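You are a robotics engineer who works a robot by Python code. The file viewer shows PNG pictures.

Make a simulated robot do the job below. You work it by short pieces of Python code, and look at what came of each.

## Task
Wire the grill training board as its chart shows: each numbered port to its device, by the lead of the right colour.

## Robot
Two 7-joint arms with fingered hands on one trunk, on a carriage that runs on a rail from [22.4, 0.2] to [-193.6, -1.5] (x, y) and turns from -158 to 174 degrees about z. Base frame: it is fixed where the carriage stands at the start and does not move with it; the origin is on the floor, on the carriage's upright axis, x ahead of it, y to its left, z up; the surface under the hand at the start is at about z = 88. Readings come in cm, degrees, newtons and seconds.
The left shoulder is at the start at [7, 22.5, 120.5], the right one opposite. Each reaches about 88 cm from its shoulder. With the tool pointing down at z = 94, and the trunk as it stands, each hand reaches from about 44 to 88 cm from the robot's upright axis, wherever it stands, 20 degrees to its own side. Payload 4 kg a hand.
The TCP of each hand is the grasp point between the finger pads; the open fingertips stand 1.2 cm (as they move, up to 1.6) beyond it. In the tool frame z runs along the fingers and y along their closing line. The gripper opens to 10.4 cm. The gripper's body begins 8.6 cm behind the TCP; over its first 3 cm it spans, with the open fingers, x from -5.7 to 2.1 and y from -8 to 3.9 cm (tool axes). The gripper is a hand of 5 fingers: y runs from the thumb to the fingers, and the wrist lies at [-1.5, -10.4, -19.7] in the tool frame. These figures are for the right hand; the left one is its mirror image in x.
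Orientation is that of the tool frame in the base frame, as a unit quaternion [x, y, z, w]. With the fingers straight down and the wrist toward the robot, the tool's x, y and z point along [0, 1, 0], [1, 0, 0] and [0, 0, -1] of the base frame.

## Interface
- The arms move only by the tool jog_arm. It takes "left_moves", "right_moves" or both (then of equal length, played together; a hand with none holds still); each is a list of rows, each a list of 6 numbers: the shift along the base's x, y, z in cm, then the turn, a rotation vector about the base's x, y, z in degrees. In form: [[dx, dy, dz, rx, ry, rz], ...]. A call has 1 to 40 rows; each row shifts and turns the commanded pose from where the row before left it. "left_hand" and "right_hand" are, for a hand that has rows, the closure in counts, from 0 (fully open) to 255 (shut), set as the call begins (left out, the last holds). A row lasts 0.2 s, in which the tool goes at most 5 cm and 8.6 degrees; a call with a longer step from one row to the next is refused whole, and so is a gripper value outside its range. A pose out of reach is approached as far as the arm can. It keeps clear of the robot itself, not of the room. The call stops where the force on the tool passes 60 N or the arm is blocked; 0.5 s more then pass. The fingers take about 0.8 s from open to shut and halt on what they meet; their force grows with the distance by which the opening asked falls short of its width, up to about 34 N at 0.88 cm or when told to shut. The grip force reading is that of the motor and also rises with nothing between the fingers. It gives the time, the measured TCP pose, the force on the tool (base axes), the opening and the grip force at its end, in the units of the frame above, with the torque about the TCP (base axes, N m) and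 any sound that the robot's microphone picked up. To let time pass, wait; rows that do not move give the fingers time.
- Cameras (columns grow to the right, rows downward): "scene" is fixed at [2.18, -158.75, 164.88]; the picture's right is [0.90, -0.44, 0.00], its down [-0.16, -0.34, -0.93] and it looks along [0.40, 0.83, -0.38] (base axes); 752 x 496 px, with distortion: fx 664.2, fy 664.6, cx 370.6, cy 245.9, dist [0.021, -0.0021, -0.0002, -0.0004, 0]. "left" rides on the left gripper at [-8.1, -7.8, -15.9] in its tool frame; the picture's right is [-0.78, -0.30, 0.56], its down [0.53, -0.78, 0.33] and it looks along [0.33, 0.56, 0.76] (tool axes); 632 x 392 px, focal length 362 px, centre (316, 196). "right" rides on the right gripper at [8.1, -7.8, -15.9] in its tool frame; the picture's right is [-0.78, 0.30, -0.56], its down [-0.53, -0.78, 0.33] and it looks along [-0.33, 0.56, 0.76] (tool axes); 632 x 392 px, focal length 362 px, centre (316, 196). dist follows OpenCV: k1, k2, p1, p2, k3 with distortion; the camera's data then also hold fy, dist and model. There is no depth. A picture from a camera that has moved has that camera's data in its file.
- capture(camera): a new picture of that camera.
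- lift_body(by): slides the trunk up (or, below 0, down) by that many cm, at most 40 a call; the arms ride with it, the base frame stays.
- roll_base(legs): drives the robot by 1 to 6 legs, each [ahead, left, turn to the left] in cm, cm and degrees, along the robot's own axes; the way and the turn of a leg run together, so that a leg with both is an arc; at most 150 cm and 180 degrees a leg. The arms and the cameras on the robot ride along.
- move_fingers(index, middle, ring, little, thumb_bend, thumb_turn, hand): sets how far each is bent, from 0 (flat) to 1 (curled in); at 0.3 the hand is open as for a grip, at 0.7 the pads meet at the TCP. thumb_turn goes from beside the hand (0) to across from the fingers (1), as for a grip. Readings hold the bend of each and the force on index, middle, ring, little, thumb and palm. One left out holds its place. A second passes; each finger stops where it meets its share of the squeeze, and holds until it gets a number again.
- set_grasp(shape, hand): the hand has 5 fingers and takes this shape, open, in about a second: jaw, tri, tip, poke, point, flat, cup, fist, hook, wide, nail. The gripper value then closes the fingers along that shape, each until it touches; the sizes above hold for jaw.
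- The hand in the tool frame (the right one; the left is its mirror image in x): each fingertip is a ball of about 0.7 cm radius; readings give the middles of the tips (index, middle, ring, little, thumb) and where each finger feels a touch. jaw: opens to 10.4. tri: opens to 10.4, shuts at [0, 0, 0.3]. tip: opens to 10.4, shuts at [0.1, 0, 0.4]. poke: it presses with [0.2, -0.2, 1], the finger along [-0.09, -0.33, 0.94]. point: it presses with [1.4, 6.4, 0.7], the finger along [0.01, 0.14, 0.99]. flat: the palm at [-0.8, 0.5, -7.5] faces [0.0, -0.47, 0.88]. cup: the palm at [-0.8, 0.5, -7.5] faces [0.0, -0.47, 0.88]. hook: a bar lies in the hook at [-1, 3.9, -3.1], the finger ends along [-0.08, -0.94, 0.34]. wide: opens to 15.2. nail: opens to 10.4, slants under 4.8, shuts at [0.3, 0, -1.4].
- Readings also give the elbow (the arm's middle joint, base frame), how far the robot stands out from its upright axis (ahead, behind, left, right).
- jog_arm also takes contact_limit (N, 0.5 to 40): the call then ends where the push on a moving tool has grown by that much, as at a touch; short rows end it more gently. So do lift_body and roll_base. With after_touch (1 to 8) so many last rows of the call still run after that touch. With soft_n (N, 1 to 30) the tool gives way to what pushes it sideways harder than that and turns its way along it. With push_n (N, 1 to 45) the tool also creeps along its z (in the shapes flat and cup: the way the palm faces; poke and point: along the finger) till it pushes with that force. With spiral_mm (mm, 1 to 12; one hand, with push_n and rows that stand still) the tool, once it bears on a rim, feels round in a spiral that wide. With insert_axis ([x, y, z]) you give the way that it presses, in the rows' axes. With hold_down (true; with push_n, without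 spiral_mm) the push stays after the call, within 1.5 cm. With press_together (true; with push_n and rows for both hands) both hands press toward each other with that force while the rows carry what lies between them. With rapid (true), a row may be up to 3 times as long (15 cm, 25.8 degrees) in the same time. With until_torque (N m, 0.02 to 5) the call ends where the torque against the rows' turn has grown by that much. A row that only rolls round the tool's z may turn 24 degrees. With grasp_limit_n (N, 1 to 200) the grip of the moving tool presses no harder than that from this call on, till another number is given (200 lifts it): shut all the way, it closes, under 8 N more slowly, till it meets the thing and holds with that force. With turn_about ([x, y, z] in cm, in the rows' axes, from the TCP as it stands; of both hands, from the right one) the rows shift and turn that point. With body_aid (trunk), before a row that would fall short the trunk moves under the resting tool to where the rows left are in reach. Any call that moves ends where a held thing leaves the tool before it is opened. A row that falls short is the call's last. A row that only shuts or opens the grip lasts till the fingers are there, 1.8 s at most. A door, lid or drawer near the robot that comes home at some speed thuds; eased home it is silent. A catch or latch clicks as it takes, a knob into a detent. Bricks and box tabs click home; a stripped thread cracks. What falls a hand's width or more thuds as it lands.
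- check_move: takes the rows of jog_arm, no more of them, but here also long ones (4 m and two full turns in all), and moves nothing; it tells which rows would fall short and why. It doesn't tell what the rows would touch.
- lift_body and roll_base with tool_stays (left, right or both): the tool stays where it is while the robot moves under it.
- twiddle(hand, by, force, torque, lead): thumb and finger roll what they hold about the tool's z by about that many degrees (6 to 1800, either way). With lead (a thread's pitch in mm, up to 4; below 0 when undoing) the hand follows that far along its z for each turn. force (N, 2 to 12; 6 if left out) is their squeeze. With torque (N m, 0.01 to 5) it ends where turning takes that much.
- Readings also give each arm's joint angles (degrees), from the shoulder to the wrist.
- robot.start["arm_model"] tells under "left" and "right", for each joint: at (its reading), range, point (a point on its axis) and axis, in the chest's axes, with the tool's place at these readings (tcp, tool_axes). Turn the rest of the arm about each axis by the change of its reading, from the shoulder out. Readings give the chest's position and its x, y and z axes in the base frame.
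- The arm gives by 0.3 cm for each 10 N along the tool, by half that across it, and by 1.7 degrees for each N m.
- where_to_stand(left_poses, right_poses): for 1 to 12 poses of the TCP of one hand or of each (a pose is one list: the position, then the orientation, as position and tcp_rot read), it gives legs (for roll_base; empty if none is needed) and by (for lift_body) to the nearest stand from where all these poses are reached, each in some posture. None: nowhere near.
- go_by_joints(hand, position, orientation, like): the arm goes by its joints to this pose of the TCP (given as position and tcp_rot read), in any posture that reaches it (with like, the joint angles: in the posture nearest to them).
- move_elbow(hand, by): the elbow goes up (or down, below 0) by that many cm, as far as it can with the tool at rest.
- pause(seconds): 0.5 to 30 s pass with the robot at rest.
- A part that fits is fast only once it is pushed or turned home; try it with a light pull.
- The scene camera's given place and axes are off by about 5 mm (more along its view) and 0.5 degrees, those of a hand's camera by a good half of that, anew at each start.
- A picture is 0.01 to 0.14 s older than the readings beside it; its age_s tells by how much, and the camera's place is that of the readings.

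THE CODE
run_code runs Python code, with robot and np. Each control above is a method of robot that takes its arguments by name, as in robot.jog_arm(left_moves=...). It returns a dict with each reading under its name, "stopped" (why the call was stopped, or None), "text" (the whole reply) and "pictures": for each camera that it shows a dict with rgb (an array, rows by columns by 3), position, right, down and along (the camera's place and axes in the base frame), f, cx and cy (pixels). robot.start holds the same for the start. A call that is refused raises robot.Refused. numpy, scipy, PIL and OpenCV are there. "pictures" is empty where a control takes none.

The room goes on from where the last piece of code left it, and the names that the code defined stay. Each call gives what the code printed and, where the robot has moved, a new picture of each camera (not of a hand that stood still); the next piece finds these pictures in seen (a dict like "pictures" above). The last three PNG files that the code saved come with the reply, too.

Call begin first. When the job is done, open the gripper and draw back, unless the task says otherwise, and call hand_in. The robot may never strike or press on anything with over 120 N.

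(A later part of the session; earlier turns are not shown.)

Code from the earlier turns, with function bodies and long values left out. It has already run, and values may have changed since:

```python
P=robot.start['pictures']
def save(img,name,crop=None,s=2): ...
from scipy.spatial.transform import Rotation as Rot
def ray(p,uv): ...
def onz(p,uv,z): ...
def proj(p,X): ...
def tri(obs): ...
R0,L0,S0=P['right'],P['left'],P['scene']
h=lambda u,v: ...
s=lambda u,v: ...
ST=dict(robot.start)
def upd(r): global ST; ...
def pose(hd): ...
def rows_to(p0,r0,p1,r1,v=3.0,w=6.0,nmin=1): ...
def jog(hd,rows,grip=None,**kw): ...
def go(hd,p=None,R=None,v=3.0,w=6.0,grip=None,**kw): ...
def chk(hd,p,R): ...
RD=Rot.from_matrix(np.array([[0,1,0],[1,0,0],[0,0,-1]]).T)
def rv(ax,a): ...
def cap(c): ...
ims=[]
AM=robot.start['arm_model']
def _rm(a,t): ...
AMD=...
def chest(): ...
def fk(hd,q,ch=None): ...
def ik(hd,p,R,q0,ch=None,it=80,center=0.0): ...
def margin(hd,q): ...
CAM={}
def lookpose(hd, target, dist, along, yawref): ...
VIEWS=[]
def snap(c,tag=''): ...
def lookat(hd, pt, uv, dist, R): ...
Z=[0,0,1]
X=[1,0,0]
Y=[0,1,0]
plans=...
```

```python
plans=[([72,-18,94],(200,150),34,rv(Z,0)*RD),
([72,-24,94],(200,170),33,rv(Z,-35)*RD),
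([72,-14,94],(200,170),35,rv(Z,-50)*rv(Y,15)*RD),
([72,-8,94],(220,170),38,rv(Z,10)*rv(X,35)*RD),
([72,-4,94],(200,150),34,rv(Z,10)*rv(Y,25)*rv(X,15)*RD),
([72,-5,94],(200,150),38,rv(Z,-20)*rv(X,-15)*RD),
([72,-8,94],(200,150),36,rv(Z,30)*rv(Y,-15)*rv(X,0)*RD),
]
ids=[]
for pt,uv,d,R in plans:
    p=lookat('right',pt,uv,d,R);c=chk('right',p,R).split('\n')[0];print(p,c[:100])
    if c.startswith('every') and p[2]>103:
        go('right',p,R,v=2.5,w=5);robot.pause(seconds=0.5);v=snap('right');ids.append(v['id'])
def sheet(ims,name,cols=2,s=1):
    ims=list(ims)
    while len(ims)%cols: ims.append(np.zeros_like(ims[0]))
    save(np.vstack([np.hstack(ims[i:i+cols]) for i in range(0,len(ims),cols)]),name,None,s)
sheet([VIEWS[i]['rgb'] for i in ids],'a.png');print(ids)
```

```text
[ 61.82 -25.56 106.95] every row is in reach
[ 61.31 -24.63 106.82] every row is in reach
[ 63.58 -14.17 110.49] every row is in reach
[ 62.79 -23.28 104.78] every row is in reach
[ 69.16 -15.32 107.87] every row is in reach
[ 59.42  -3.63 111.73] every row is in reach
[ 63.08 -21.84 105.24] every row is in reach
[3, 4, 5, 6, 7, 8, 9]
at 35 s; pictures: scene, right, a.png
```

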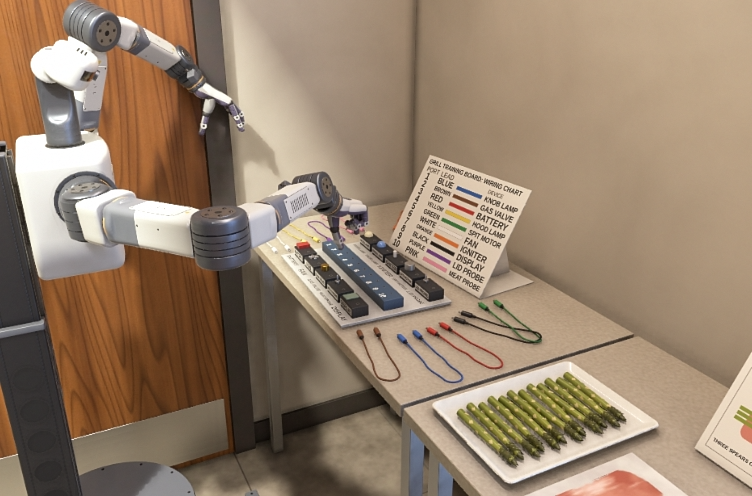

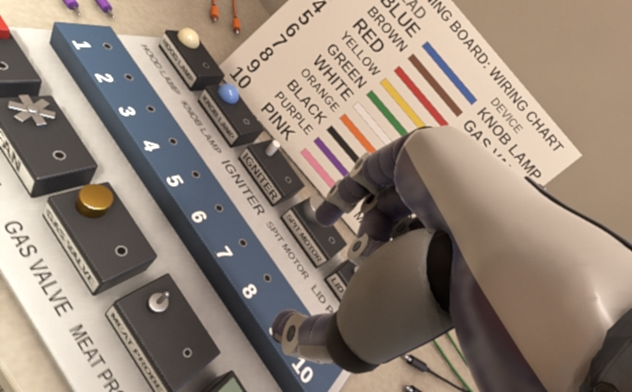

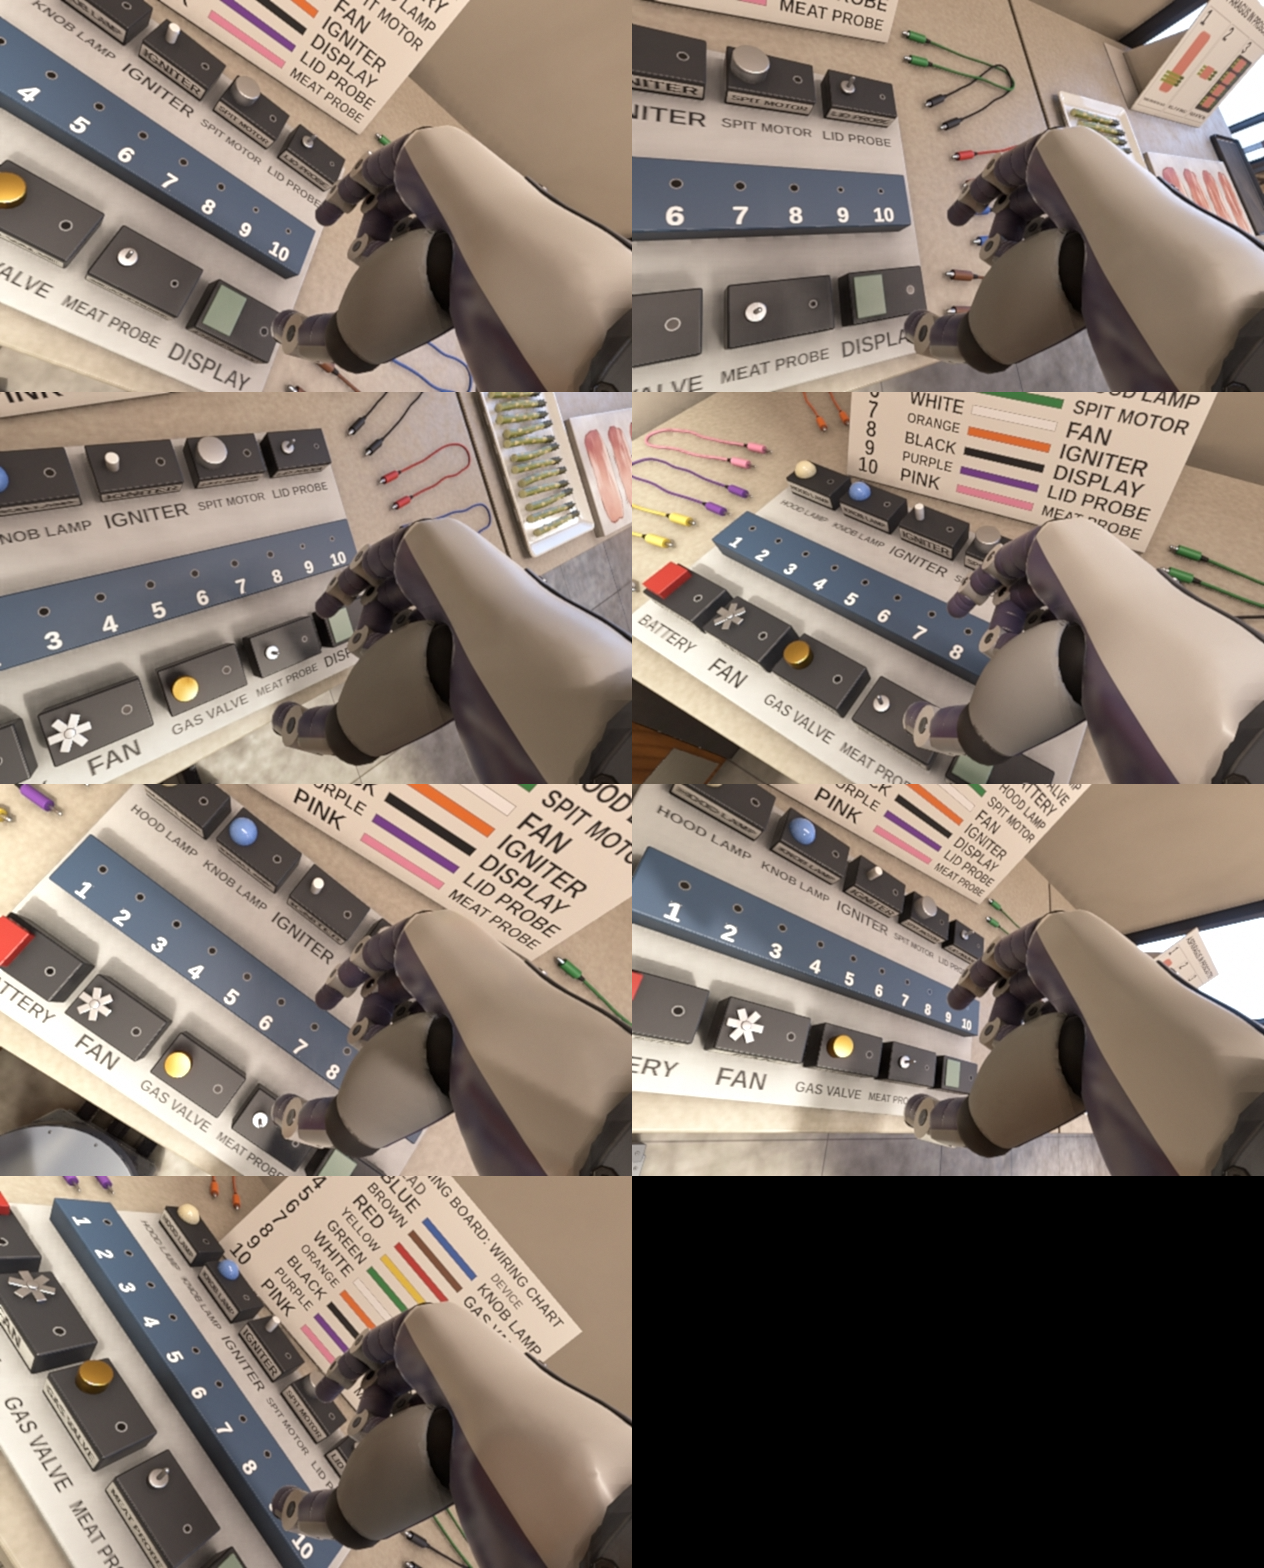

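```python
p,R=pose('right');go('right',p+[0,0,6]);go('right',[55,-42,114],RD)
upd(robot.set_grasp(shape='tip',hand='left'));jog('left',[[0]*6],128)
print(chk('left',[58,12,114],RD).split('\n')[0])
go('left',[58,12,114],RD);print(ST['left_joint angles'],ST['left_elbow'],ST['chest position'])
plans=[([72,0,94],(432,150),34,rv(Z,0)*RD),
([72,4,94],(432,170),33,rv(Z,35)*RD),
([72,-4,94],(432,170),35,rv(Z,40)*rv(Y,15)*RD),
([72,-8,94],(412,170),38,rv(Z,-10)*rv(X,-35)*RD),
([72,-14,94],(432,150),34,rv(Z,-10)*rv(Y,25)*rv(X,-15)*RD),
([72,-12,94],(432,150),38,rv(Z,20)*rv(X,15)*RD),
([72,-10,94],(432,150),36,rv(Z,-30)*rv(Y,-15)*rv(X,0)*RD),
([72,-6,94],(400,150),36,rv(Z,0)*rv(Y,25)*rv(X,-20)*RD),
]
ids=[]
for pt,uv,d,R in plans:
    p=lookat('left',pt,uv,d,R);c=chk('left',p,R).split('\n')[0];print(p,c[:100])
    if c.startswith('every') and p[2]>103:
        go('left',p,R,v=2.5,w=5);robot.pause(seconds=0.5);v=snap('left');ids.append(v['id'])
sheet([VIEWS[i]['rgb'] for i in ids],'a.png');print(ids)
```

```text
left hand would fall short: row 2, 3, 4, 5, 6 (row 2: the arm would meet the robot's body; short by 4.4 cm and 0.0 degrees; another posture of the arm reaches the last pose; with body_aid the robot looks for a place from which the rows are in reach)
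  go err left [-8.64 19.12  6.67] 0.2
[167.1, -17.0, 147.0, 114.7, 59.6, 41.7, 116.5] [15.87, 13.9, 151.7] [0.09, 0.12, 120.57]
[ 61.72   7.56 106.78] left hand would fall short: row 1, 2, 3, 4, 5, 6, 7 (row 1: the arm would meet the robot's body; sho
[ 61.23   4.58 106.65] left hand would fall short: row 1, 2, 3, 4, 5, 6, 7 (row 1: the arm would meet the robot's body; sho
[ 63.63  -2.46 110.35] left hand would fall short: row 1, 2, 3, 4, 5, 6, 7, 8 (row 1: the arm would meet the robot's body; 
[ 62.67   7.19 104.63] left hand would fall short: row 1, 2, 3, 4, 5, 6, 7 (row 1: the arm would meet the robot's body; sho
[ 68.99  -2.7  107.76] left hand would fall short: row 1, 2, 3, 4, 5, 6, 7, 8, 9 (row 1: the arm would meet the robot's bod
[ 59.31 -13.37 111.56] left hand would fall short: row 1, 2, 3, 4, 5, 6, 7, 8, 9, 10 (row 1: the arm would meet the robot's
[ 63.03   3.87 105.05] left hand would fall short: row 1, 2, 3, 4, 5, 6, 7 (row 1: the arm would meet the robot's body; sho
[ 65.12   3.42 109.22] left hand would fall short: row 1, 2, 3, 4, 5, 6, 7 (row 1: the arm would meet the robot's body; sho
Traceback (most recent call last):
  File "code8", line 20, in <module>
    sheet([VIEWS[i]['rgb'] for i in ids],'a.png');print(ids)
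    ~~~~~^^^^^^^^^^^^^^^^^^^^^^^^^^^^^^^^^^^^^^^^
  File "code7", line 18, in sheet
    save(np.vstack([np.hstack(ims[i:i+cols]) for i in range(0,len(ims),cols)]),name,None,s)
         ~~~~~~~~~^^^^^^^^^^^^^^^^^^^^^^^^^^^^^^^^^^^^^^^^^^^^^^^^^^^^^^^^^^^^
ValueError: need at least one array to concatenate
at 42 s; pictures: scene, right, left
```

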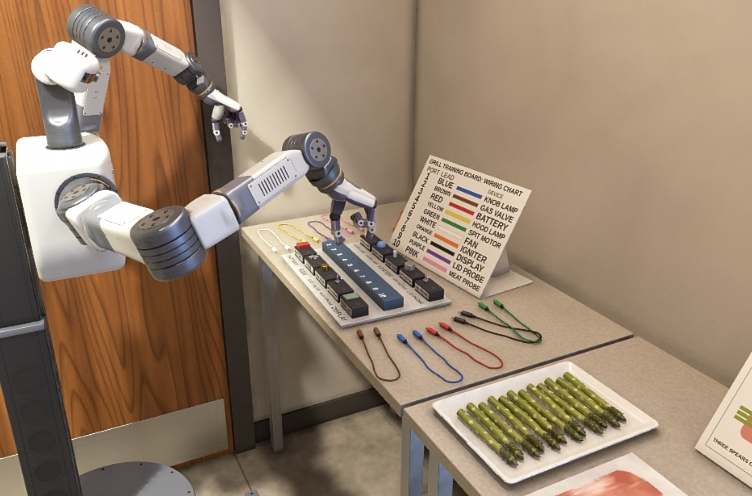

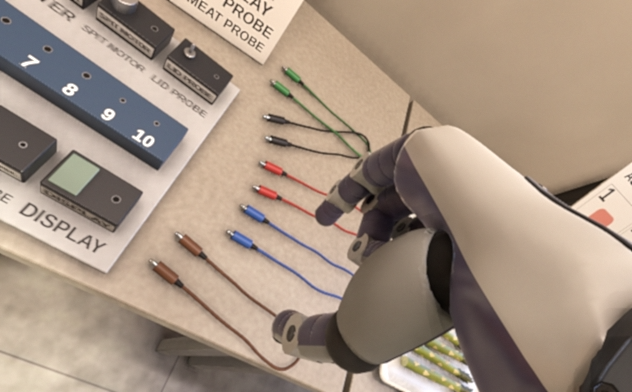

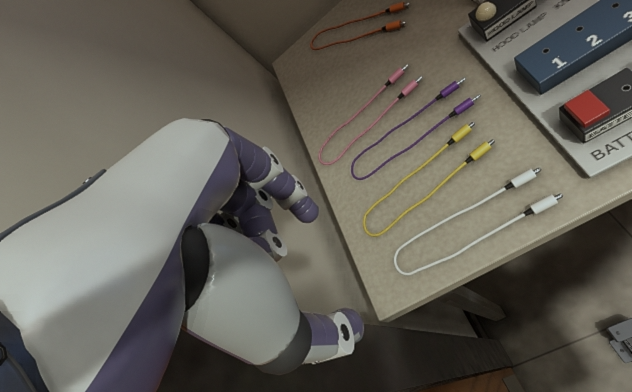

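```python
sc=seen['scene']
save(sc['rgb'],'a.png',(0,300,460,496),3)
for uv in ((260,440),(300,428),(380,401),(236,452),(100,468)):
    print(uv,onz(sc,uv,0))
# corner line of walls
for v in (20,150): print(ray(sc,(416,v)))
Ls=seen['left']
for uv in ((185,0),(230,35),(270,65)):
    o,d=ray(Ls,uv);print(o,d)
def tri2d(rs):
    A=np.zeros((2,2));b=np.zeros(2)
    for o,d in rs:
        d=d[:2]/np.linalg.norm(d[:2]);M=np.eye(2)-np.outer(d,d);A+=M;b+=M@o[:2]
    return np.linalg.solve(A,b)
print(tri2d([ray(sc,(416,100)),ray(L0,(220,0))]),tri2d([ray(sc,(416,100)),ray(L0,(270,45))]))
print(ST['stands out'])
```

```text
(260, 440) [54.92 46.93  0.  ]
(300, 428) [71.19 47.06  0.  ]
(380, 401) [107.48  49.26   0.  ]
(236, 452) [44.84 44.19  0.  ]
(100, 468) [-1.37 57.31  0.  ]
(array([   2.18, -158.75,  164.88]), array([ 0.49,  0.87, -0.06]))
(array([   2.18, -158.75,  164.88]), array([ 0.48,  0.84, -0.24]))
[ 41.5   23.05 136.58] [ 0.91  0.27 -0.32]
[ 41.5   23.05 136.58] [ 0.87  0.25 -0.43]
[ 41.5   23.05 136.58] [ 0.82  0.22 -0.53]
[118.96  45.54] [118.52  44.76]
[60.6, 215.7, 38.2, 61.4]
at 42 s; pictures: a.png
```

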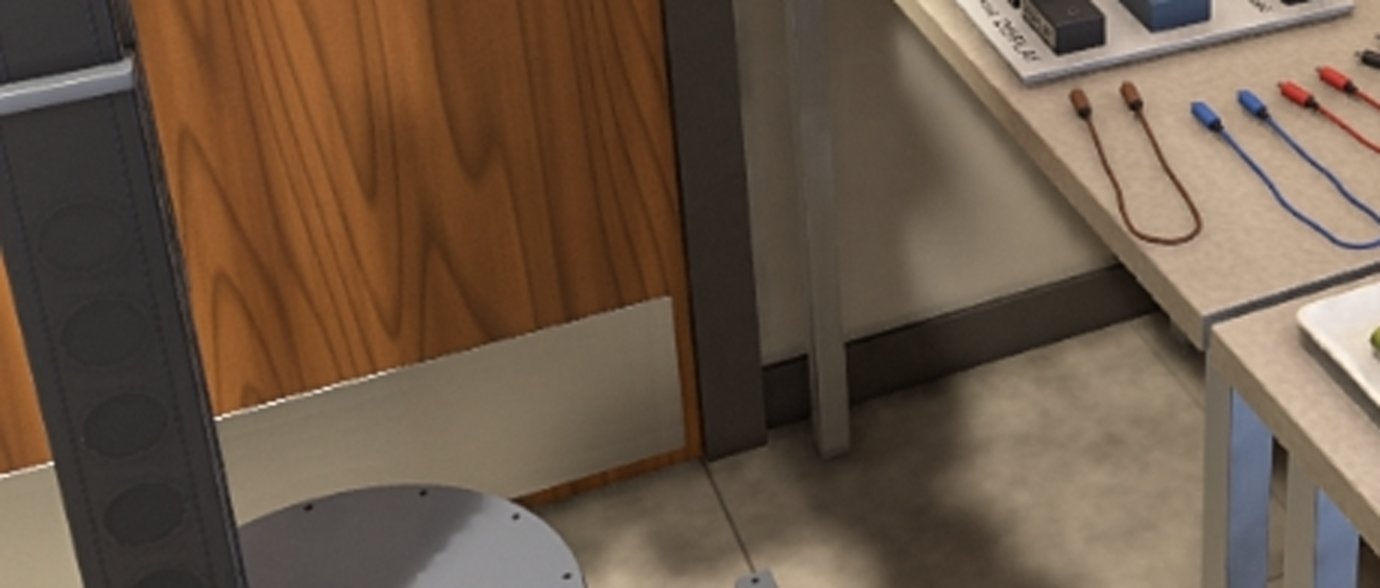

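```python
def jpath(hd,q1,n=10,ch=None):
    q0=np.array(ST[hd+'_joint angles'])
    for a in np.linspace(0,1,n+1):
        t,R,pts,_=fk(hd,q0+(np.array(q1)-q0)*a,ch)
        print(round(a,1),'elbow',pts[3],'wrist',pts[5],'tcp',t,'cam',t+R@CAM[hd][0])
q,e=ik('left',np.array([60,3,114.]),RD,[110,15,95,91.7,111.5,82.3,105.3]);print(q,e)
jpath('left',q)
print(robot.go_by_joints.__doc__)
```

```text
[109.51 -10.69 126.68  17.85  75.06  92.03 166.04] 17.365143391015057
0.0 elbow [ 16.05  13.73 152.19] wrist [ 39.1   32.69 140.45] tcp [ 49.49  31.19 120.7 ] cam [ 41.78  23.06 136.76]
0.1 elbow [ 19.17  14.15 151.25] wrist [ 43.23  33.25 142.05] tcp [ 53.97  30.72 122.59] cam [ 45.99  23.45 138.92]
0.2 elbow [ 22.2   14.57 150.  ] wrist [ 47.27  33.43 143.33] tcp [ 58.09  29.85 124.08] cam [ 49.96  23.46 140.71]
0.3 elbow [ 25.09  14.99 148.44] wrist [ 51.17  33.17 144.25] tcp [ 61.79  28.53 125.12] cam [ 53.66  23.04 142.06]
0.4 elbow [ 27.82  15.4  146.6 ] wrist [ 54.92  32.44 144.76] tcp [ 65.01  26.75 125.62] cam [ 57.07  22.17 142.93]
0.5 elbow [ 30.35  15.82 144.49] wrist [ 58.47  31.23 144.8 ] tcp [ 67.68  24.54 125.54] cam [ 60.18  20.83 143.25]
0.6 elbow [ 32.66  16.24 142.13] wrist [ 61.77  29.52 144.33] tcp [ 69.7   21.94 124.84] cam [ 62.93  19.02 142.98]
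0.7 elbow [ 34.73  16.65 139.54] wrist [ 64.73  27.34 143.31] tcp [ 71.    19.03 123.5 ] cam [ 65.27  16.77 142.09]
0.8 elbow [ 36.53  17.07 136.75] wrist [ 67.28  24.71 141.71] tcp [ 71.51  15.93 121.58] cam [ 67.12  14.12 140.58]
0.9 elbow [ 38.04  17.48 133.79] wrist [ 69.31  21.69 139.54] tcp [ 71.16  12.75 119.13] cam [ 68.4   11.14 138.45]
1.0 elbow [ 39.26  17.89 130.7 ] wrist [ 70.73  18.36 136.83] tcp [ 69.91   9.64 116.25] cam [ 69.01   7.9  135.74]
None
at 42 s; pictures: none, as the robot has not moved
```

```python
import itertools
qr=np.array([104.7,18.8,-91.4,91.7,-111.5,82.3,-105.3]);tr,Rr,pr,_=fk('right',qr)
M=np.diag([1,-1,1])
for sg in itertools.product([1,-1],repeat=4):
    sgn=np.array([1,1,sg[0],1,sg[1],sg[2],sg[3]])
    t,R,pts,_=fk('left',qr*sgn)
    if np.linalg.norm(t-M@tr)<1.5: print(sgn,t,R)
for hd in('left','right'):
    t,R,pts,ax=fk(hd,np.zeros(7));print(hd,t,R,pts,ax,sep='\n')
```

```text
[1 1 1 1 1 1 1] [ 60.45   0.19 111.24] [[-0.  1.  0.]
 [ 1.  0. -0.]
 [-0.  0. -1.]]
left
[ 3.56 21.09 32.52]
[[ 0.   0.8 -0.6]
 [ 1.  -0.  -0. ]
 [-0.  -0.6 -0.8]]
[[  7.09  15.62 120.56]
 [  7.09  22.62 120.56]
 [  7.09  22.62 110.36]
 [  9.08  22.61  86.57]
 [  7.08  22.6   76.32]
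 [  7.09  22.6   54.56]
 [  7.09  22.6   49.06]]
[[ 0. -1.  0.]
 [ 1.  0.  0.]
 [-0.  0.  1.]
 [ 0. -1.  0.]
 [-0.  0.  1.]
 [-0. -1.  0.]
 [-0.  0.  1.]]
right
[  3.59 -20.91  32.55]
[[-0.   0.8 -0.6]
 [ 1.  -0.  -0. ]
 [-0.  -0.6 -0.8]]
[[  7.09 -15.38 120.58]
 [  7.09 -22.38 120.58]
 [  7.09 -22.38 110.39]
 [  9.09 -22.39  86.58]
 [  7.1  -22.4   76.34]
 [  7.11 -22.4   54.58]
 [  7.11 -22.41  49.09]]
[[ 0. -1.  0.]
 [-1. -0. -0.]
 [ 0. -0. -1.]
 [-0. -1.  0.]
 [ 0. -0. -1.]
 [-0. -1.  0.]
 [ 0. -0. -1.]]
at 42 s; pictures: none, as the robot has not moved
```

```python
def seg(a,b,r,n): return [np.r_[np.array(a)+(np.array(b)-np.array(a))*t,r] for t in np.linspace(0,1,n)]
HAND0=np.array(seg([-1.5,-7.1,-15.3],[-1.5,-3.5,-10.5],3.6,3)+seg([0.3,-2,-10],[0.3,2,-7],2.2,3)+seg([-3.6,-2,-10],[-3.6,2,-7],2.2,3)+seg([8.1,-7.8,-15.9],[3,-7.8,-15.9],2.8,3)+seg([0,-4.5,-8],[0,-3.3,-3.5],1.7,3))
def hand_sph(hd,t,R,H=None):
    H=(HAND0 if H is None else H).copy()
    if hd=='left':H[:,0]*=-1
    H[:,:3]=H[:,:3]@R.T+t;return H
def arm_sph(hd,q,ch=None):
    t,R,pts,ax=fk(hd,q,ch)
    S=seg(pts[2],pts[3],5.5,5)+seg(pts[3]-ax[3]*2,pts[3]+ax[3]*2,6.5,2)+seg(pts[4],pts[5],4.8,6)+seg(pts[5],pts[6],4.6,2)
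    return np.array(S),t,R
def dbox(S,lo,hi):
    d=np.maximum(np.maximum(np.array(lo)-S[:,:3],S[:,:3]-np.array(hi)),0);return np.linalg.norm(d,axis=1)-S[:,3]
CH0=np.array([94.0,-33.5,88.]);CHU=np.array([13.6,0,26.9]);CHL=np.linalg.norm(CHU);CHU=CHU/CHL;CHN=np.array([CHU[2],0,-CHU[0]])
def dchart(S):
    L=S.copy();d=S[:,:3]-CH0;L[:,0]=d@CHU;L[:,1]=d[:,1];L[:,2]=d@CHN
    return dbox(L,[0,0,0],[CHL,43,10])
def room(S,btop=96.5):
    return dict(wall=np.min(44-S[:,1]-S[:,3]),back=np.min(117-S[:,0]-S[:,3]),table=dbox(S,[53,-200,0],[117,43,88.2]).min(),board=dbox(S,[57,-31,88],[86,11,btop]).min(),chart=dchart(S).min())
def allsph(hd,q,ch=None):
    A,t,R=arm_sph(hd,q,ch);return np.vstack([A,hand_sph(hd,t,R),[np.r_[t,2.5]]])
def dss(A,B): return (np.linalg.norm(A[:,None,:3]-B[None,:,:3],axis=2)-A[:,None,3]-B[None,:,3]).min()
OTH=dict(left='right',right='left')
def jcheck(hd,qs,n=6):
    q0=np.array(ST[hd+'_joint angles']);O=allsph(OTH[hd],ST[OTH[hd]+'_joint angles'])
    for q1 in qs:
        q1=np.array(q1,float);m={}
        for a in np.linspace(0,1,n+1):
            S=allsph(hd,q0+(q1-q0)*a);r=room(S);r['other']=dss(S,O)
            m={k:min(v,m.get(k,1e9)) for k,v in r.items()}
        print(q1,fk(hd,q1)[0],{k:round(float(v),1) for k,v in m.items()});q0=q1
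qL,e=ik('left',np.array([60,3,114.]),RD,[110,15,-95,91.7,-111.5,82.3,-105.3]);print(qL,e)
path=[[150,-14,145,85,55,35,100],[130,-12,145,55,50,25,80],[115,-10,140,25,45,15,60],[115,-10,100,20,25,15,40],[115,-10,55,20,5,15,15],[115,-8,10,20,-15,15,-10],[115,-4,-35,22,-40,20,-35],[113,0,-70,35,-65,35,-60],[110,8,-90,60,-90,55,-85],qL]
jcheck('left',path)
print(onz(VIEWS[6]['rgb'] is None or VIEWS[6],(847,475-392) if False else (215,83),88.2))
```

```text
[ 109.42   22.96  -92.88   93.88 -106.96   81.6  -107.43] 0.002691090651294295
[150. -14. 145.  85.  55.  35. 100.] [ 65.36  36.25 125.85] {'wall': 5.2, 'back': 47.9, 'table': 30.2, 'board': 29.9, 'chart': 47.8, 'other': 41.4}
[130. -12. 145.  55.  50.  25.  80.] [ 81.46  33.58 127.12] {'wall': 5.1, 'back': 33.0, 'table': 35.1, 'board': 32.7, 'chart': 34.4, 'other': 42.0}
[115. -10. 140.  25.  45.  15.  60.] [ 91.27  25.95 134.94] {'wall': 7.9, 'back': 23.2, 'table': 36.4, 'board': 32.5, 'chart': 27.3, 'other': 41.7}
[115. -10. 100.  20.  25.  15.  40.] [ 86.34  30.97 154.57] {'wall': 8.3, 'back': 23.2, 'table': 38.0, 'board': 32.5, 'chart': 27.3, 'other': 41.7}
[115. -10.  55.  20.   5.  15.  15.] [ 79.13  24.06 169.61] {'wall': 8.7, 'back': 28.2, 'table': 40.3, 'board': 34.8, 'chart': 41.5, 'other': 42.7}
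[115.  -8.  10.  20. -15.  15. -10.] [ 75.12  12.97 174.68] {'wall': 13.0, 'back': 35.4, 'table': 42.1, 'board': 36.8, 'chart': 55.0, 'other': 42.3}
[115.  -4. -35.  22. -40.  20. -35.] [ 73.87   1.66 171.88] {'wall': 16.6, 'back': 39.4, 'table': 43.1, 'board': 37.4, 'chart': 51.2, 'other': 42.3}
[113.   0. -70.  35. -65.  35. -60.] [ 73.45 -13.33 153.48] {'wall': 15.9, 'back': 40.6, 'table': 40.2, 'board': 35.0, 'chart': 45.9, 'other': 32.9}
[110.   8. -90.  60. -90.  55. -85.] [ 70.47 -11.81 125.53] {'wall': 12.1, 'back': 41.0, 'table': 34.8, 'board': 26.5, 'chart': 35.4, 'other': 25.5}
[ 109.42   22.96  -92.88   93.88 -106.96   81.6  -107.43] [ 60.   3. 114.] {'wall': 3.4, 'back': 42.8, 'table': 23.3, 'board': 15.0, 'chart': 35.4, 'other': 23.0}
[88.5   6.64 88.2 ]
at 42 s; pictures: none, as the robot has not moved
```

```python
def goq(hd,q):
    t,R,_,_=fk(hd,q)
    r=upd(robot.go_by_joints(hand=hd,position=[float(x) for x in t],orientation=[float(x) for x in Rot.from_matrix(R).as_quat()],like=[float(x) for x in q]))
    return np.abs(np.array(ST[hd+'_joint angles'])-q).max()
for q in path[:3]:
    d=goq('left',np.array(q,float));print(q,ST['left_joint angles'],d,ST['chest position'],ST['clock'],ST['left_contact_force'])
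    if d>15 or ST['stopped']:break
```

```text
Traceback (most recent call last):
  File "code13", line 7, in <module>
    d=goq('left',np.array(q,float));print(q,ST['left_joint angles'],d,ST['chest position'],ST['clock'],ST['left_contact_force'])
  File "code13", line 4, in goq
    r=upd(robot.go_by_joints(hand=hd,position=[float(x) for x in t],orientation=[float(x) for x in Rot.from_matrix(R).as_quat()],like=[float(x) for x in q]))
          ~~~~~~~~~~~~~~~~~~^^^^^^^^^^^^^^^^^^^^^^^^^^^^^^^^^^^^^^^^^^^^^^^^^^^^^^^^^^^^^^^^^^^^^^^^^^^^^^^^^^^^^^^^^^^^^^^^^^^^^^^^^^^^^^^^^^^^^^^^^^^^^^^^
Refused: it found no way there; nothing moved
at 42 s; pictures: scene
```

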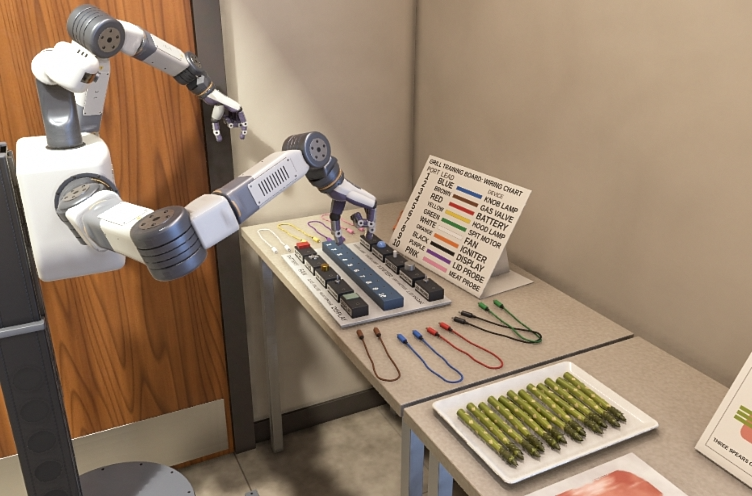

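```python
r=upd(robot.roll_base(legs=[[0,0,-25]]))
print(ST['robot x, y, heading'],ST['chest position'],ST['chest axes'],ST['left_position'],ST['left_joint angles'])
print(fk('left',ST['left_joint angles'])[0],fk('right',ST['right_joint angles'])[0],ST['right_position'])
p,R=pose('left');tgt=p+[8,10,3];print(chk('left',tgt,R).split('\n')[0]);go('left',tgt,R);print(ST['left_joint angles'])
path=[[145,-5,138,85,55,35,100],[130,-3,135,55,50,25,80],[115,0,130,25,45,15,60],[115,0,95,20,25,15,40],[115,0,55,20,5,15,15],[115,2,10,20,-15,15,-10],[115,6,-35,22,-40,20,-35],[113,12,-70,35,-65,35,-60],[110,25,-90,60,-90,55,-85]]
jcheck('left',path)
```

```text
[0.15, 0.28, -25.8] [0.13, 0.13, 120.58] [[0.9008, -0.4342, -0.0002], [0.4342, 0.9008, -0.0006], [0.0005, 0.0004, 1.0]] [58.09, 6.51, 120.53] [167.2, -17.0, 147.0, 114.7, 59.7, 41.7, 116.4]
[ 58.14   6.65 120.78] [ 31.73 -61.66 114.18] [31.62, -61.73, 114.1]
every row is in reach
[159.4, -1.2, 136.7, 95.3, 50.8, 49.3, 115.2]
[145.  -5. 138.  85.  55.  35. 100.] [ 76.23  15.41 120.75] {'wall': 16.7, 'back': 36.7, 'table': 30.1, 'board': 22.2, 'chart': 28.7, 'other': 43.6}
[130.  -3. 135.  55.  50.  25.  80.] [ 90.91  11.74 129.37] {'wall': 23.7, 'back': 23.6, 'table': 30.1, 'board': 22.2, 'chart': 19.7, 'other': 43.6}
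[115.   0. 130.  25.  45.  15.  60.] [ 98.43   1.19 137.23] {'wall': 25.0, 'back': 16.1, 'table': 38.4, 'board': 30.7, 'chart': 19.4, 'other': 43.9}
[115.   0.  95.  20.  25.  15.  40.] [ 94.66   5.34 155.23] {'wall': 25.2, 'back': 16.1, 'table': 38.4, 'board': 31.3, 'chart': 21.6, 'other': 44.4}
[115.   0.  55.  20.   5.  15.  15.] [ 86.89   1.33 168.94] {'wall': 25.2, 'back': 19.8, 'table': 38.9, 'board': 31.7, 'chart': 34.6, 'other': 44.4}
[115.   2.  10.  20. -15.  15. -10.] [ 80.    -7.76 174.83] {'wall': 24.9, 'back': 27.6, 'table': 40.4, 'board': 33.2, 'chart': 48.8, 'other': 44.4}
[115.   6. -35.  22. -40.  20. -35.] [ 75.49 -18.4  172.87] {'wall': 24.2, 'back': 34.5, 'table': 40.3, 'board': 34.5, 'chart': 49.0, 'other': 44.8}
[113.  12. -70.  35. -65.  35. -60.] [ 72.19 -31.71 155.74] {'wall': 23.3, 'back': 39.0, 'table': 38.4, 'board': 31.1, 'chart': 47.2, 'other': 45.5}
[110.  25. -90.  60. -90.  55. -85.] [ 72.98 -26.78 128.04] {'wall': 21.1, 'back': 39.2, 'table': 35.0, 'board': 27.7, 'chart': 33.4, 'other': 43.9}
at 45 s; pictures: scene, right, left
```

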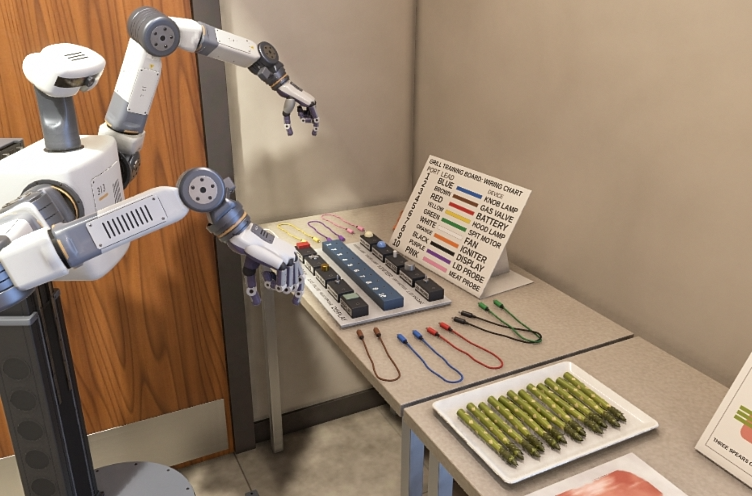

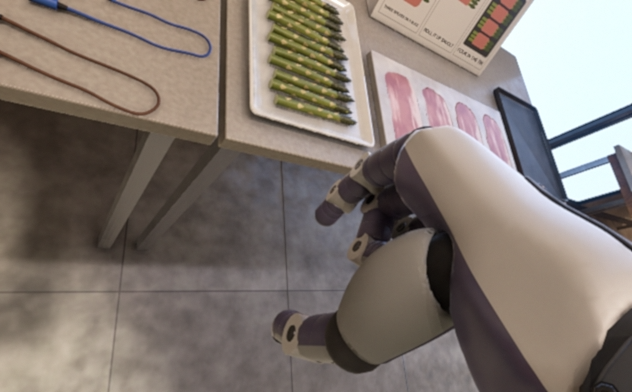

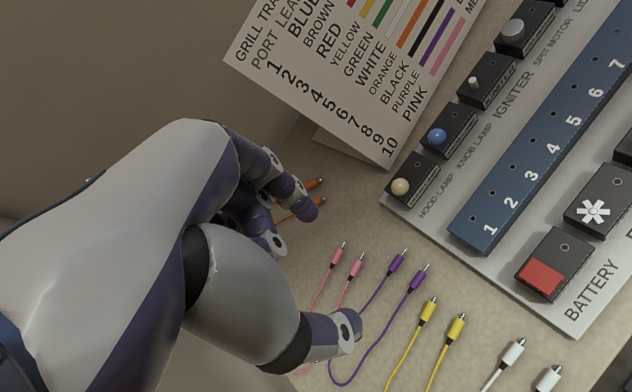

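```python
snap('left')
for q in path:
    try: d=goq('left',np.array(q,float))
    except robot.Refused as e: print('refused',q,e);break
    print(q,ST['left_joint angles'],round(d,1),ST['chest position'],ST['clock'],ST['left_contact_force'])
    if d>20 or ST['stopped']:break
```

```text
[145, -5, 138, 85, 55, 35, 100] [145.9, -3.7, 139.5, 84.7, 52.2, 34.1, 101.6] 2.8 [-0.16, 0.12, 120.37] 46.0 [0.0, 0.7, 0.5]
[130, -3, 135, 55, 50, 25, 80] [131.2, -2.1, 138.0, 55.5, 45.0, 23.7, 82.2] 5.0 [0.04, 0.02, 120.45] 47.6 [0.4, 0.4, 1.1]
[115, 0, 130, 25, 45, 15, 60] [116.2, 1.7, 140.0, 24.1, -153.5, -14.2, -111.2] 198.5 [0.06, -0.02, 120.43] 52.8 [1.2, 0.1, -0.1]
at 53 s; pictures: scene, left
```

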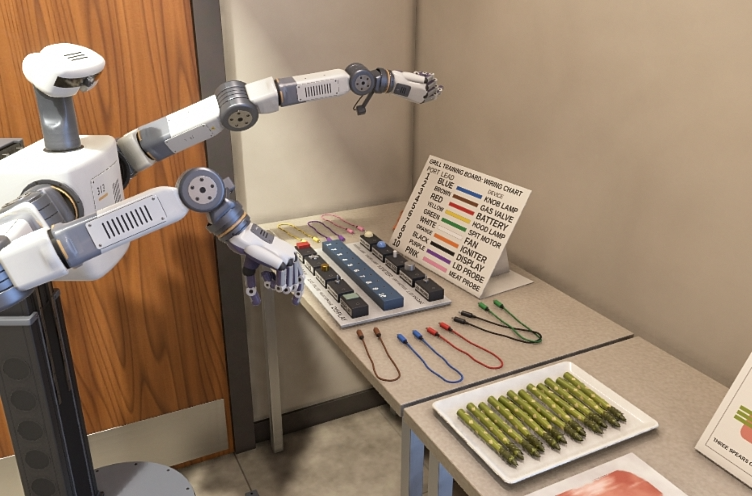

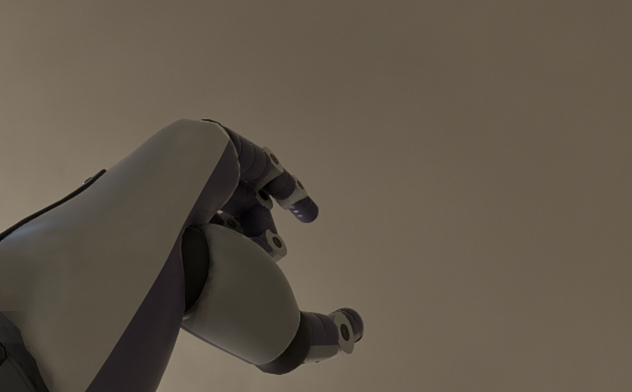

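```python
path=[[115,2,95,25,-120,-25,-100],[115,2,50,25,-80,-25,-90],[115,4,5,25,-40,-25,-70],[115,8,-40,28,0,-25,-40],[113,14,-75,40,35,-40,10],[110,25,-90,65,60,-60,55]]
jcheck('left',path)
for q in path:
    try: d=goq('left',np.array(q,float))
    except robot.Refused as e: print('refused',q,e);break
    print(q,ST['left_joint angles'],round(d,1),ST['chest position'],ST['clock'],ST['left_contact_force'])
    if d>40 or ST['stopped']:break
```

```text
[ 115.    2.   95.   25. -120.  -25. -100.] [ 96.32  13.47 144.47] {'wall': 25.0, 'back': 16.0, 'table': 38.6, 'board': 31.4, 'chart': 21.6, 'other': 44.7}
[115.   2.  50.  25. -80. -25. -90.] [ 90.88  12.03 160.03] {'wall': 25.0, 'back': 18.2, 'table': 38.7, 'board': 31.4, 'chart': 29.0, 'other': 44.8}
[115.   4.   5.  25. -40. -25. -70.] [ 85.74   2.24 168.47] {'wall': 24.7, 'back': 23.6, 'table': 40.3, 'board': 33.2, 'chart': 42.1, 'other': 44.8}
[115.   8. -40.  28.   0. -25. -40.] [ 84.02 -10.43 166.11] {'wall': 24.0, 'back': 28.8, 'table': 40.1, 'board': 34.0, 'chart': 48.3, 'other': 45.1}
[113.  14. -75.  40.  35. -40.  10.] [ 84.89 -19.76 147.65] {'wall': 23.0, 'back': 29.6, 'table': 38.0, 'board': 30.6, 'chart': 37.4, 'other': 44.8}
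[110.  25. -90.  65.  60. -60.  55.] [ 77.24 -21.33 126.61] {'wall': 21.2, 'back': 29.6, 'table': 34.9, 'board': 27.6, 'chart': 29.9, 'other': 39.5}
[115, 2, 95, 25, -120, -25, -100] [114.2, 2.2, 91.9, 24.4, -116.9, -25.8, -100.0] 3.1 [0.0, 0.12, 120.55] 54.9 [0.0, -0.8, -0.5]
[115, 2, 50, 25, -80, -25, -90] [116.4, 1.7, 55.8, 24.2, -85.8, -23.6, -90.0] 5.8 [0.02, -0.01, 120.33] 56.7 [0.2, -0.2, 0.3]
[115, 4, 5, 25, -40, -25, -70] [114.5, 4.0, 5.0, 25.8, -39.3, -25.3, -70.7] 0.8 [-0.12, -0.01, 120.5] 58.7 [-0.4, 0.0, 0.7]
[115, 8, -40, 28, 0, -25, -40] [114.5, 7.7, -37.5, 28.6, -1.1, -25.3, -41.3] 2.5 [-0.07, 0.04, 120.51] 60.4 [0.9, -0.9, 0.4]
[113, 14, -75, 40, 35, -40, 10] [114.1, 14.7, -78.7, 40.9, 36.4, -39.5, 12.3] 3.7 [-0.01, 0.08, 120.62] 62.3 [-0.6, 0.0, 0.6]
[110, 25, -90, 65, 60, -60, 55] [108.2, 25.1, -86.4, 65.2, 57.7, -61.7, 54.3] 3.6 [-0.02, -0.01, 120.38] 63.8 [0.2, -1.0, -0.1]
at 64 s; pictures: scene, left
```

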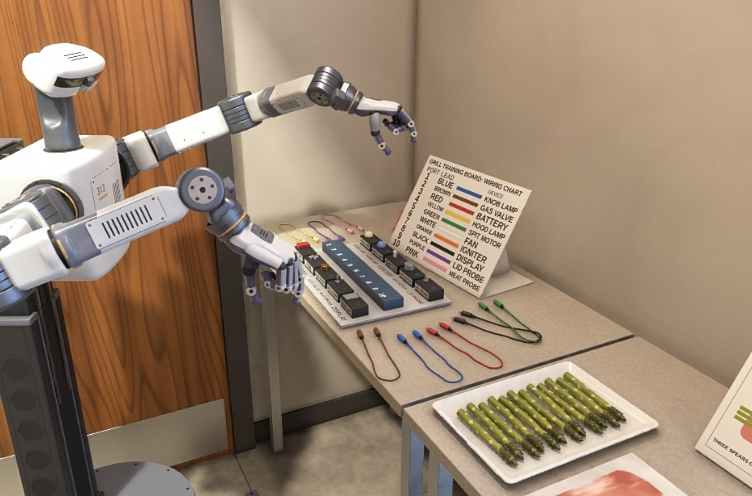

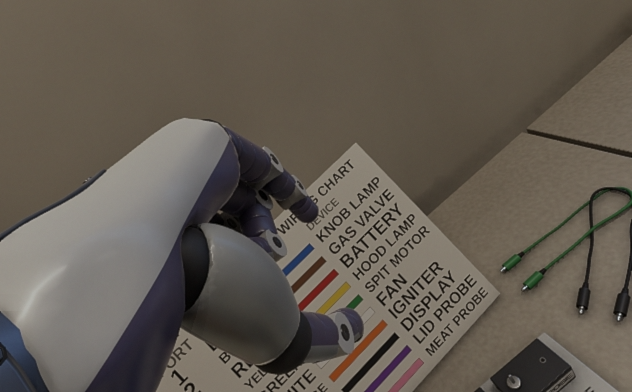

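```python
def predict(hd,p,R,q0=None,p0=None,r0=None,ch=None,other=True):
    q=np.array(ST[hd+'_joint angles'] if q0 is None else q0,float)
    if p0 is None:
        p0,r0,_,_=fk(hd,q,ch);r0=Rot.from_matrix(r0)
    rows=rows_to(p0,r0,p,R,4,8);O=allsph(OTH[hd],ST[OTH[hd]+'_joint angles']) if other else None
    m={};pp=np.array(p0,float);rr=r0;emax=0
    for row in rows:
        pp=pp+row[:3];rr=Rot.from_rotvec(row[3:],degrees=True)*rr
        q,e=ik(hd,pp,rr,q,ch,it=15);emax=max(e,emax)
        S=allsph(hd,q,ch);r=room(S)
        if other:r['other']=dss(S,O)
        m={k:round(float(min(v,m.get(k,1e9))),1) for k,v in r.items()}
    m['err']=round(float(emax),1)
    return q,m
def sgo(hd,p,R,mins=None,v=2.5,w=5,verbose=False,**kw):
    p=np.array(p,float)
    mn=dict(wall=3,back=3,table=2,board=2,chart=2.5,other=2);mn.update(mins or {})
    c=chk(hd,p,R).split('\n')[0]
    q,m=predict(hd,p,R)
    bad=[k for k in mn if m[k]<mn[k]]
    if verbose: print(q,m)
    if not c.startswith('every') or bad:
        print('NOT MOVED',hd,p,c[:260],m,bad);return False
    r=go(hd,p,R,v=v,w=w,**kw)
    if verbose: print(ST[hd+'_joint angles'])
    return not r['stopped']
plans=[([72,-18,94],(432,150),38,rv(Z,-20)*rv(Y,0)*rv(X,0)*RD),
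([72,-20,94],(432,150),34,rv(Z,-30)*rv(Y,25)*rv(X,-15)*RD),
([72,-22,94],(432,150),35,rv(Z,-60)*rv(Y,15)*rv(X,-15)*RD),
([72,-10,94],(432,150),37,rv(Z,-40)*rv(Y,-10)*rv(X,0)*RD),
([72,-8,94],(412,170),39,rv(Z,-10)*rv(X,-35)*RD),
([72,-4,94],(400,150),35,rv(Z,0)*rv(Y,25)*rv(X,-20)*RD),
([72,-2,94],(432,150),34,rv(Z,0)*RD),
([72,0,94],(432,170),34,rv(Z,30)*RD),
([72,-12,94],(432,150),38,rv(Z,10)*rv(X,15)*RD),
]
ids=[]
for pt,uv,d,R in plans:
    p=lookat('left',pt,uv,d,R)
    if p[2]>103 and sgo('left',p,R,verbose=True):
        robot.pause(seconds=0.5);v=snap('left');ids.append(v['id'])
sheet([VIEWS[i]['rgb'] for i in ids],'a.png');print(ids)
```

```text
[103.    49.69 -90.34 105.59  67.94 -79.55  63.34] {'wall': 7.9, 'back': 38.7, 'table': 19.5, 'board': 11.2, 'chart': 30.7, 'other': 39.2, 'err': 0.0}
[102.1, 50.1, -89.3, 106.3, 67.2, -79.9, 63.1]
[ 96.22  29.34 -85.19  44.83  97.48 -84.45  19.46] {'wall': 9.0, 'back': 35.4, 'table': 17.1, 'board': 8.8, 'chart': 21.8, 'other': 43.6, 'err': 0.0}
[95.9, 28.9, -83.8, 43.7, 96.6, -85.5, 18.9]
[ 96.04  13.16 -78.54   9.   101.58 -84.8  -30.87] {'wall': 21.2, 'back': 31.9, 'table': 16.8, 'board': 8.5, 'chart': 18.9, 'other': 46.7, 'err': 1.2}
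NOT MOVED left [ 77.6  -10.07 107.63] left hand would fall short: row 3, 4 (row 3: the arm is stretched; short by 0.3 cm and 1.0 degrees; no clear posture reaches the last pose from here; it does with the tool turned by [-7.0, -29.0, 0.0] degrees about the base axes; with body_aid the robot looks  {'wall': 21.2, 'back': 31.9, 'table': 16.8, 'board': 8.5, 'chart': 18.9, 'other': 46.7, 'err': 1.2} []
[ 91.39  75.54 -84.08 111.38  73.22 -53.46  27.34] {'wall': -4.7, 'back': 36.9, 'table': 16.3, 'board': 8.0, 'chart': 23.4, 'other': 50.5, 'err': 0.0}
NOT MOVED left [ 65.84   4.97 107.03] every row is in reach {'wall': -4.7, 'back': 36.9, 'table': 16.3, 'board': 8.0, 'chart': 23.4, 'other': 50.5, 'err': 0.0} ['wall']
[ 82.49  88.08 -81.78 116.13  82.73 -42.05  59.07] {'wall': -9.0, 'back': 38.0, 'table': 14.7, 'board': 6.4, 'chart': 23.9, 'other': 51.1, 'err': 0.0}
NOT MOVED left [ 62.24   7.69 105.38] every row is in reach {'wall': -9.0, 'back': 38.0, 'table': 14.7, 'board': 6.4, 'chart': 23.9, 'other': 51.1, 'err': 0.0} ['wall']
[ 96.65  65.36 -84.22  93.07  92.08 -80.85  64.37] {'wall': -0.3, 'back': 37.2, 'table': 17.3, 'board': 9.0, 'chart': 23.4, 'other': 50.4, 'err': 0.0}
NOT MOVED left [ 65.29   5.21 108.26] every row is in reach {'wall': -0.3, 'back': 37.2, 'table': 17.3, 'board': 9.0, 'chart': 23.4, 'other': 50.4, 'err': 0.0} ['wall']
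[102.83  65.98 -93.8  118.55  62.18 -86.71  78.11] {'wall': -0.5, 'back': 38.3, 'table': 16.1, 'board': 7.8, 'chart': 24.6, 'other': 49.8, 'err': 0.0}
NOT MOVED left [ 61.72   5.56 106.78] every row is in reach {'wall': -0.5, 'back': 38.3, 'table': 16.1, 'board': 7.8, 'chart': 24.6, 'other': 49.8, 'err': 0.0} ['wall']
[ 106.2    48.73  -98.18  110.45   67.42 -105.82  111.84] {'wall': 8.1, 'back': 37.4, 'table': 16.8, 'board': 8.5, 'chart': 23.7, 'other': 46.0, 'err': 0.0}
[106.2, 49.0, -98.4, 110.7, 67.1, -105.7, 112.1]
[ 109.08   24.99  -98.17   92.18   71.98 -108.48   90.84] {'wall': 11.6, 'back': 52.1, 'table': 17.9, 'board': 9.6, 'chart': 36.6, 'other': 31.8, 'err': 0.0}
  go err left [-0.3  -0.18 -0.32] 0.3
[116.1, 23.2, -107.7, 92.2, 79.2, -101.9, 92.7]
[11, 12, 13, 14]
at 75 s; pictures: scene, left, a.png
```

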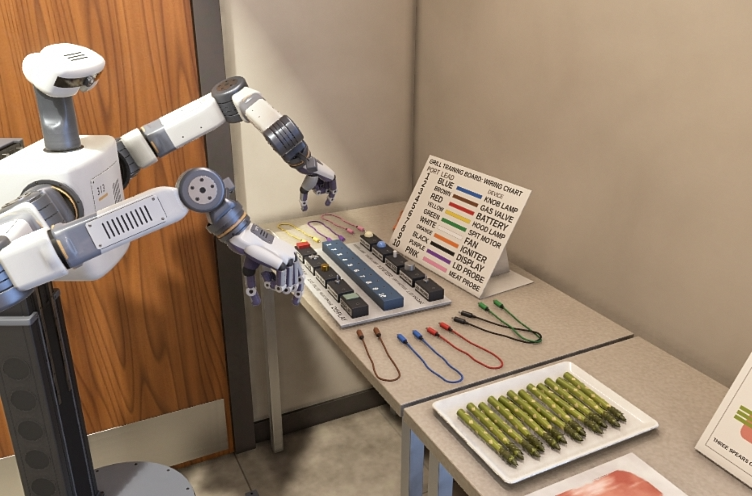

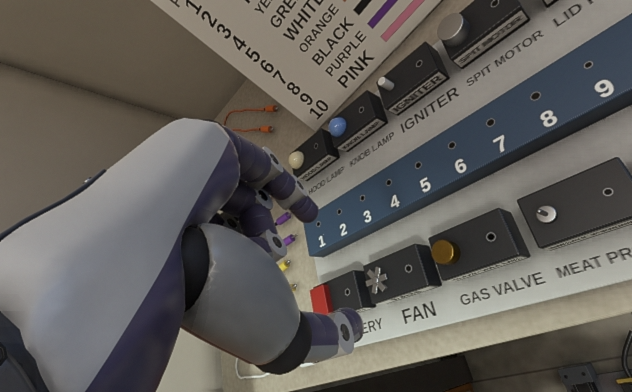

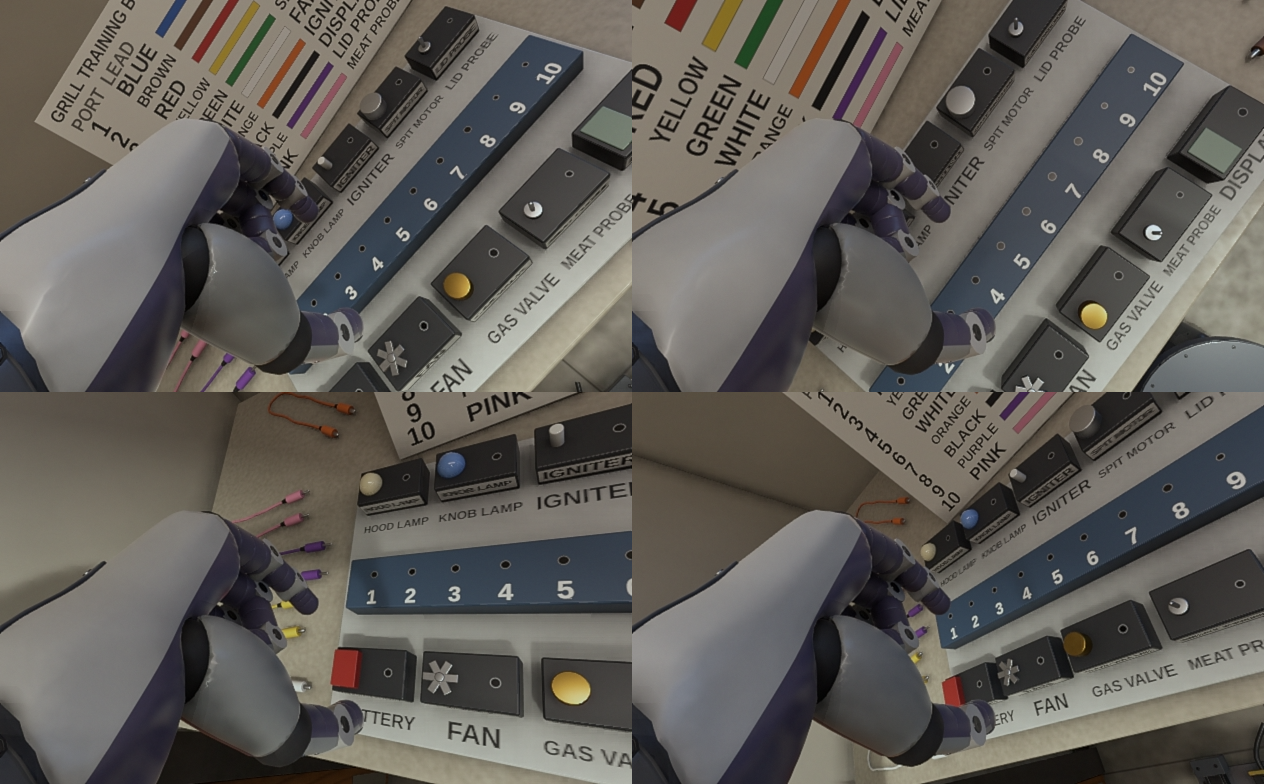

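```python
plans=[([72,-4,94],(400,150),35,rv(Z,15)*rv(Y,25)*rv(X,-15)*RD),
([72,-24,94],(412,170),37,rv(Z,-10)*rv(X,-35)*RD),
([72,-26,94],(432,150),35,rv(Z,-45)*rv(Y,-10)*rv(X,-10)*RD),
([72,-22,94],(380,150),40,rv(Z,-20)*rv(Y,10)*rv(X,-10)*RD),
]
ids=[]
for pt,uv,d,R in plans:
    p=lookat('left',pt,uv,d,R)
    if p[2]>103 and sgo('left',p,R):
        robot.pause(seconds=0.5);v=snap('left');ids.append(v['id'])
print(ids)
V0,V1,V2=VIEWS[:3]
init={'p1':[(V0,h(416,252)),(V1,h(38,65))],'p4':[(V0,h(626,377)),(V1,h(279,201))],'p8':[(V1,h(576,367)),(V2,h(31,86))],'p10':[(V1,h(714,444)),(V2,h(262,211))],
'fan':[(V0,h(509,543)),(V1,h(153,372))],'knob':[(V0,h(724,185)),(V1,h(385,2))],'meat':[(V0,h(825,732)),(V1,h(493,551))]}
for k,o in init.items(): print(k,tri(o))
for k,(v,uv) in dict(bat=(V0,(351,448)),hood=(V0,(575,96)),gas=(V1,(328,464)),ign=(V1,(544,98)),spit=(V1,(696,189)),lid=(V2,(444,14)),disp=(V2,(161,469))).items(): print(k,onz(v,h(*uv),93.2))
```

```text
NOT MOVED left [ 63.68   2.37 108.95] every row is in reach {'wall': 1.8, 'back': 47.0, 'table': 18.3, 'board': 10.0, 'chart': 33.0, 'other': 35.2, 'err': 0.0} ['wall']
NOT MOVED left [ 63.11  -9.31 103.89] every row is in reach {'wall': 2.1, 'back': 48.5, 'table': 13.2, 'board': 4.9, 'chart': 31.4, 'other': 33.2, 'err': 0.0} ['wall']
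  go err left [ 0.16 -0.03  0.41] 0.3
[15, 16]
p1 (array([71.81,  6.62, 92.46]), [0.01, 0.01])
p4 (array([71.49, -5.31, 92.42]), [0.04, 0.04])
p8 (array([ 71.  , -21.24,  92.17]), [0.07, 0.07])
p10 (array([ 70.82, -29.23,  92.06]), [0.06, 0.06])
fan (array([61.85, -4.34, 92.43]), [0.03, 0.03])
knob (array([82.48, -4.84, 92.3 ]), [0.0, 0.0])
meat (array([ 61.36, -21.83,  92.3 ]), [0.05, 0.05])
bat [62.25  4.18 93.2 ]
hood [82.35  3.67 93.2 ]
gas [ 61.72 -13.28  93.2 ]
ign [ 81.85 -13.82  93.2 ]
spit [ 81.63 -22.4   93.2 ]
lid [ 81.1  -31.44  93.2 ]
disp [ 61.02 -30.89  93.2 ]
at 81 s; pictures: scene, left
```

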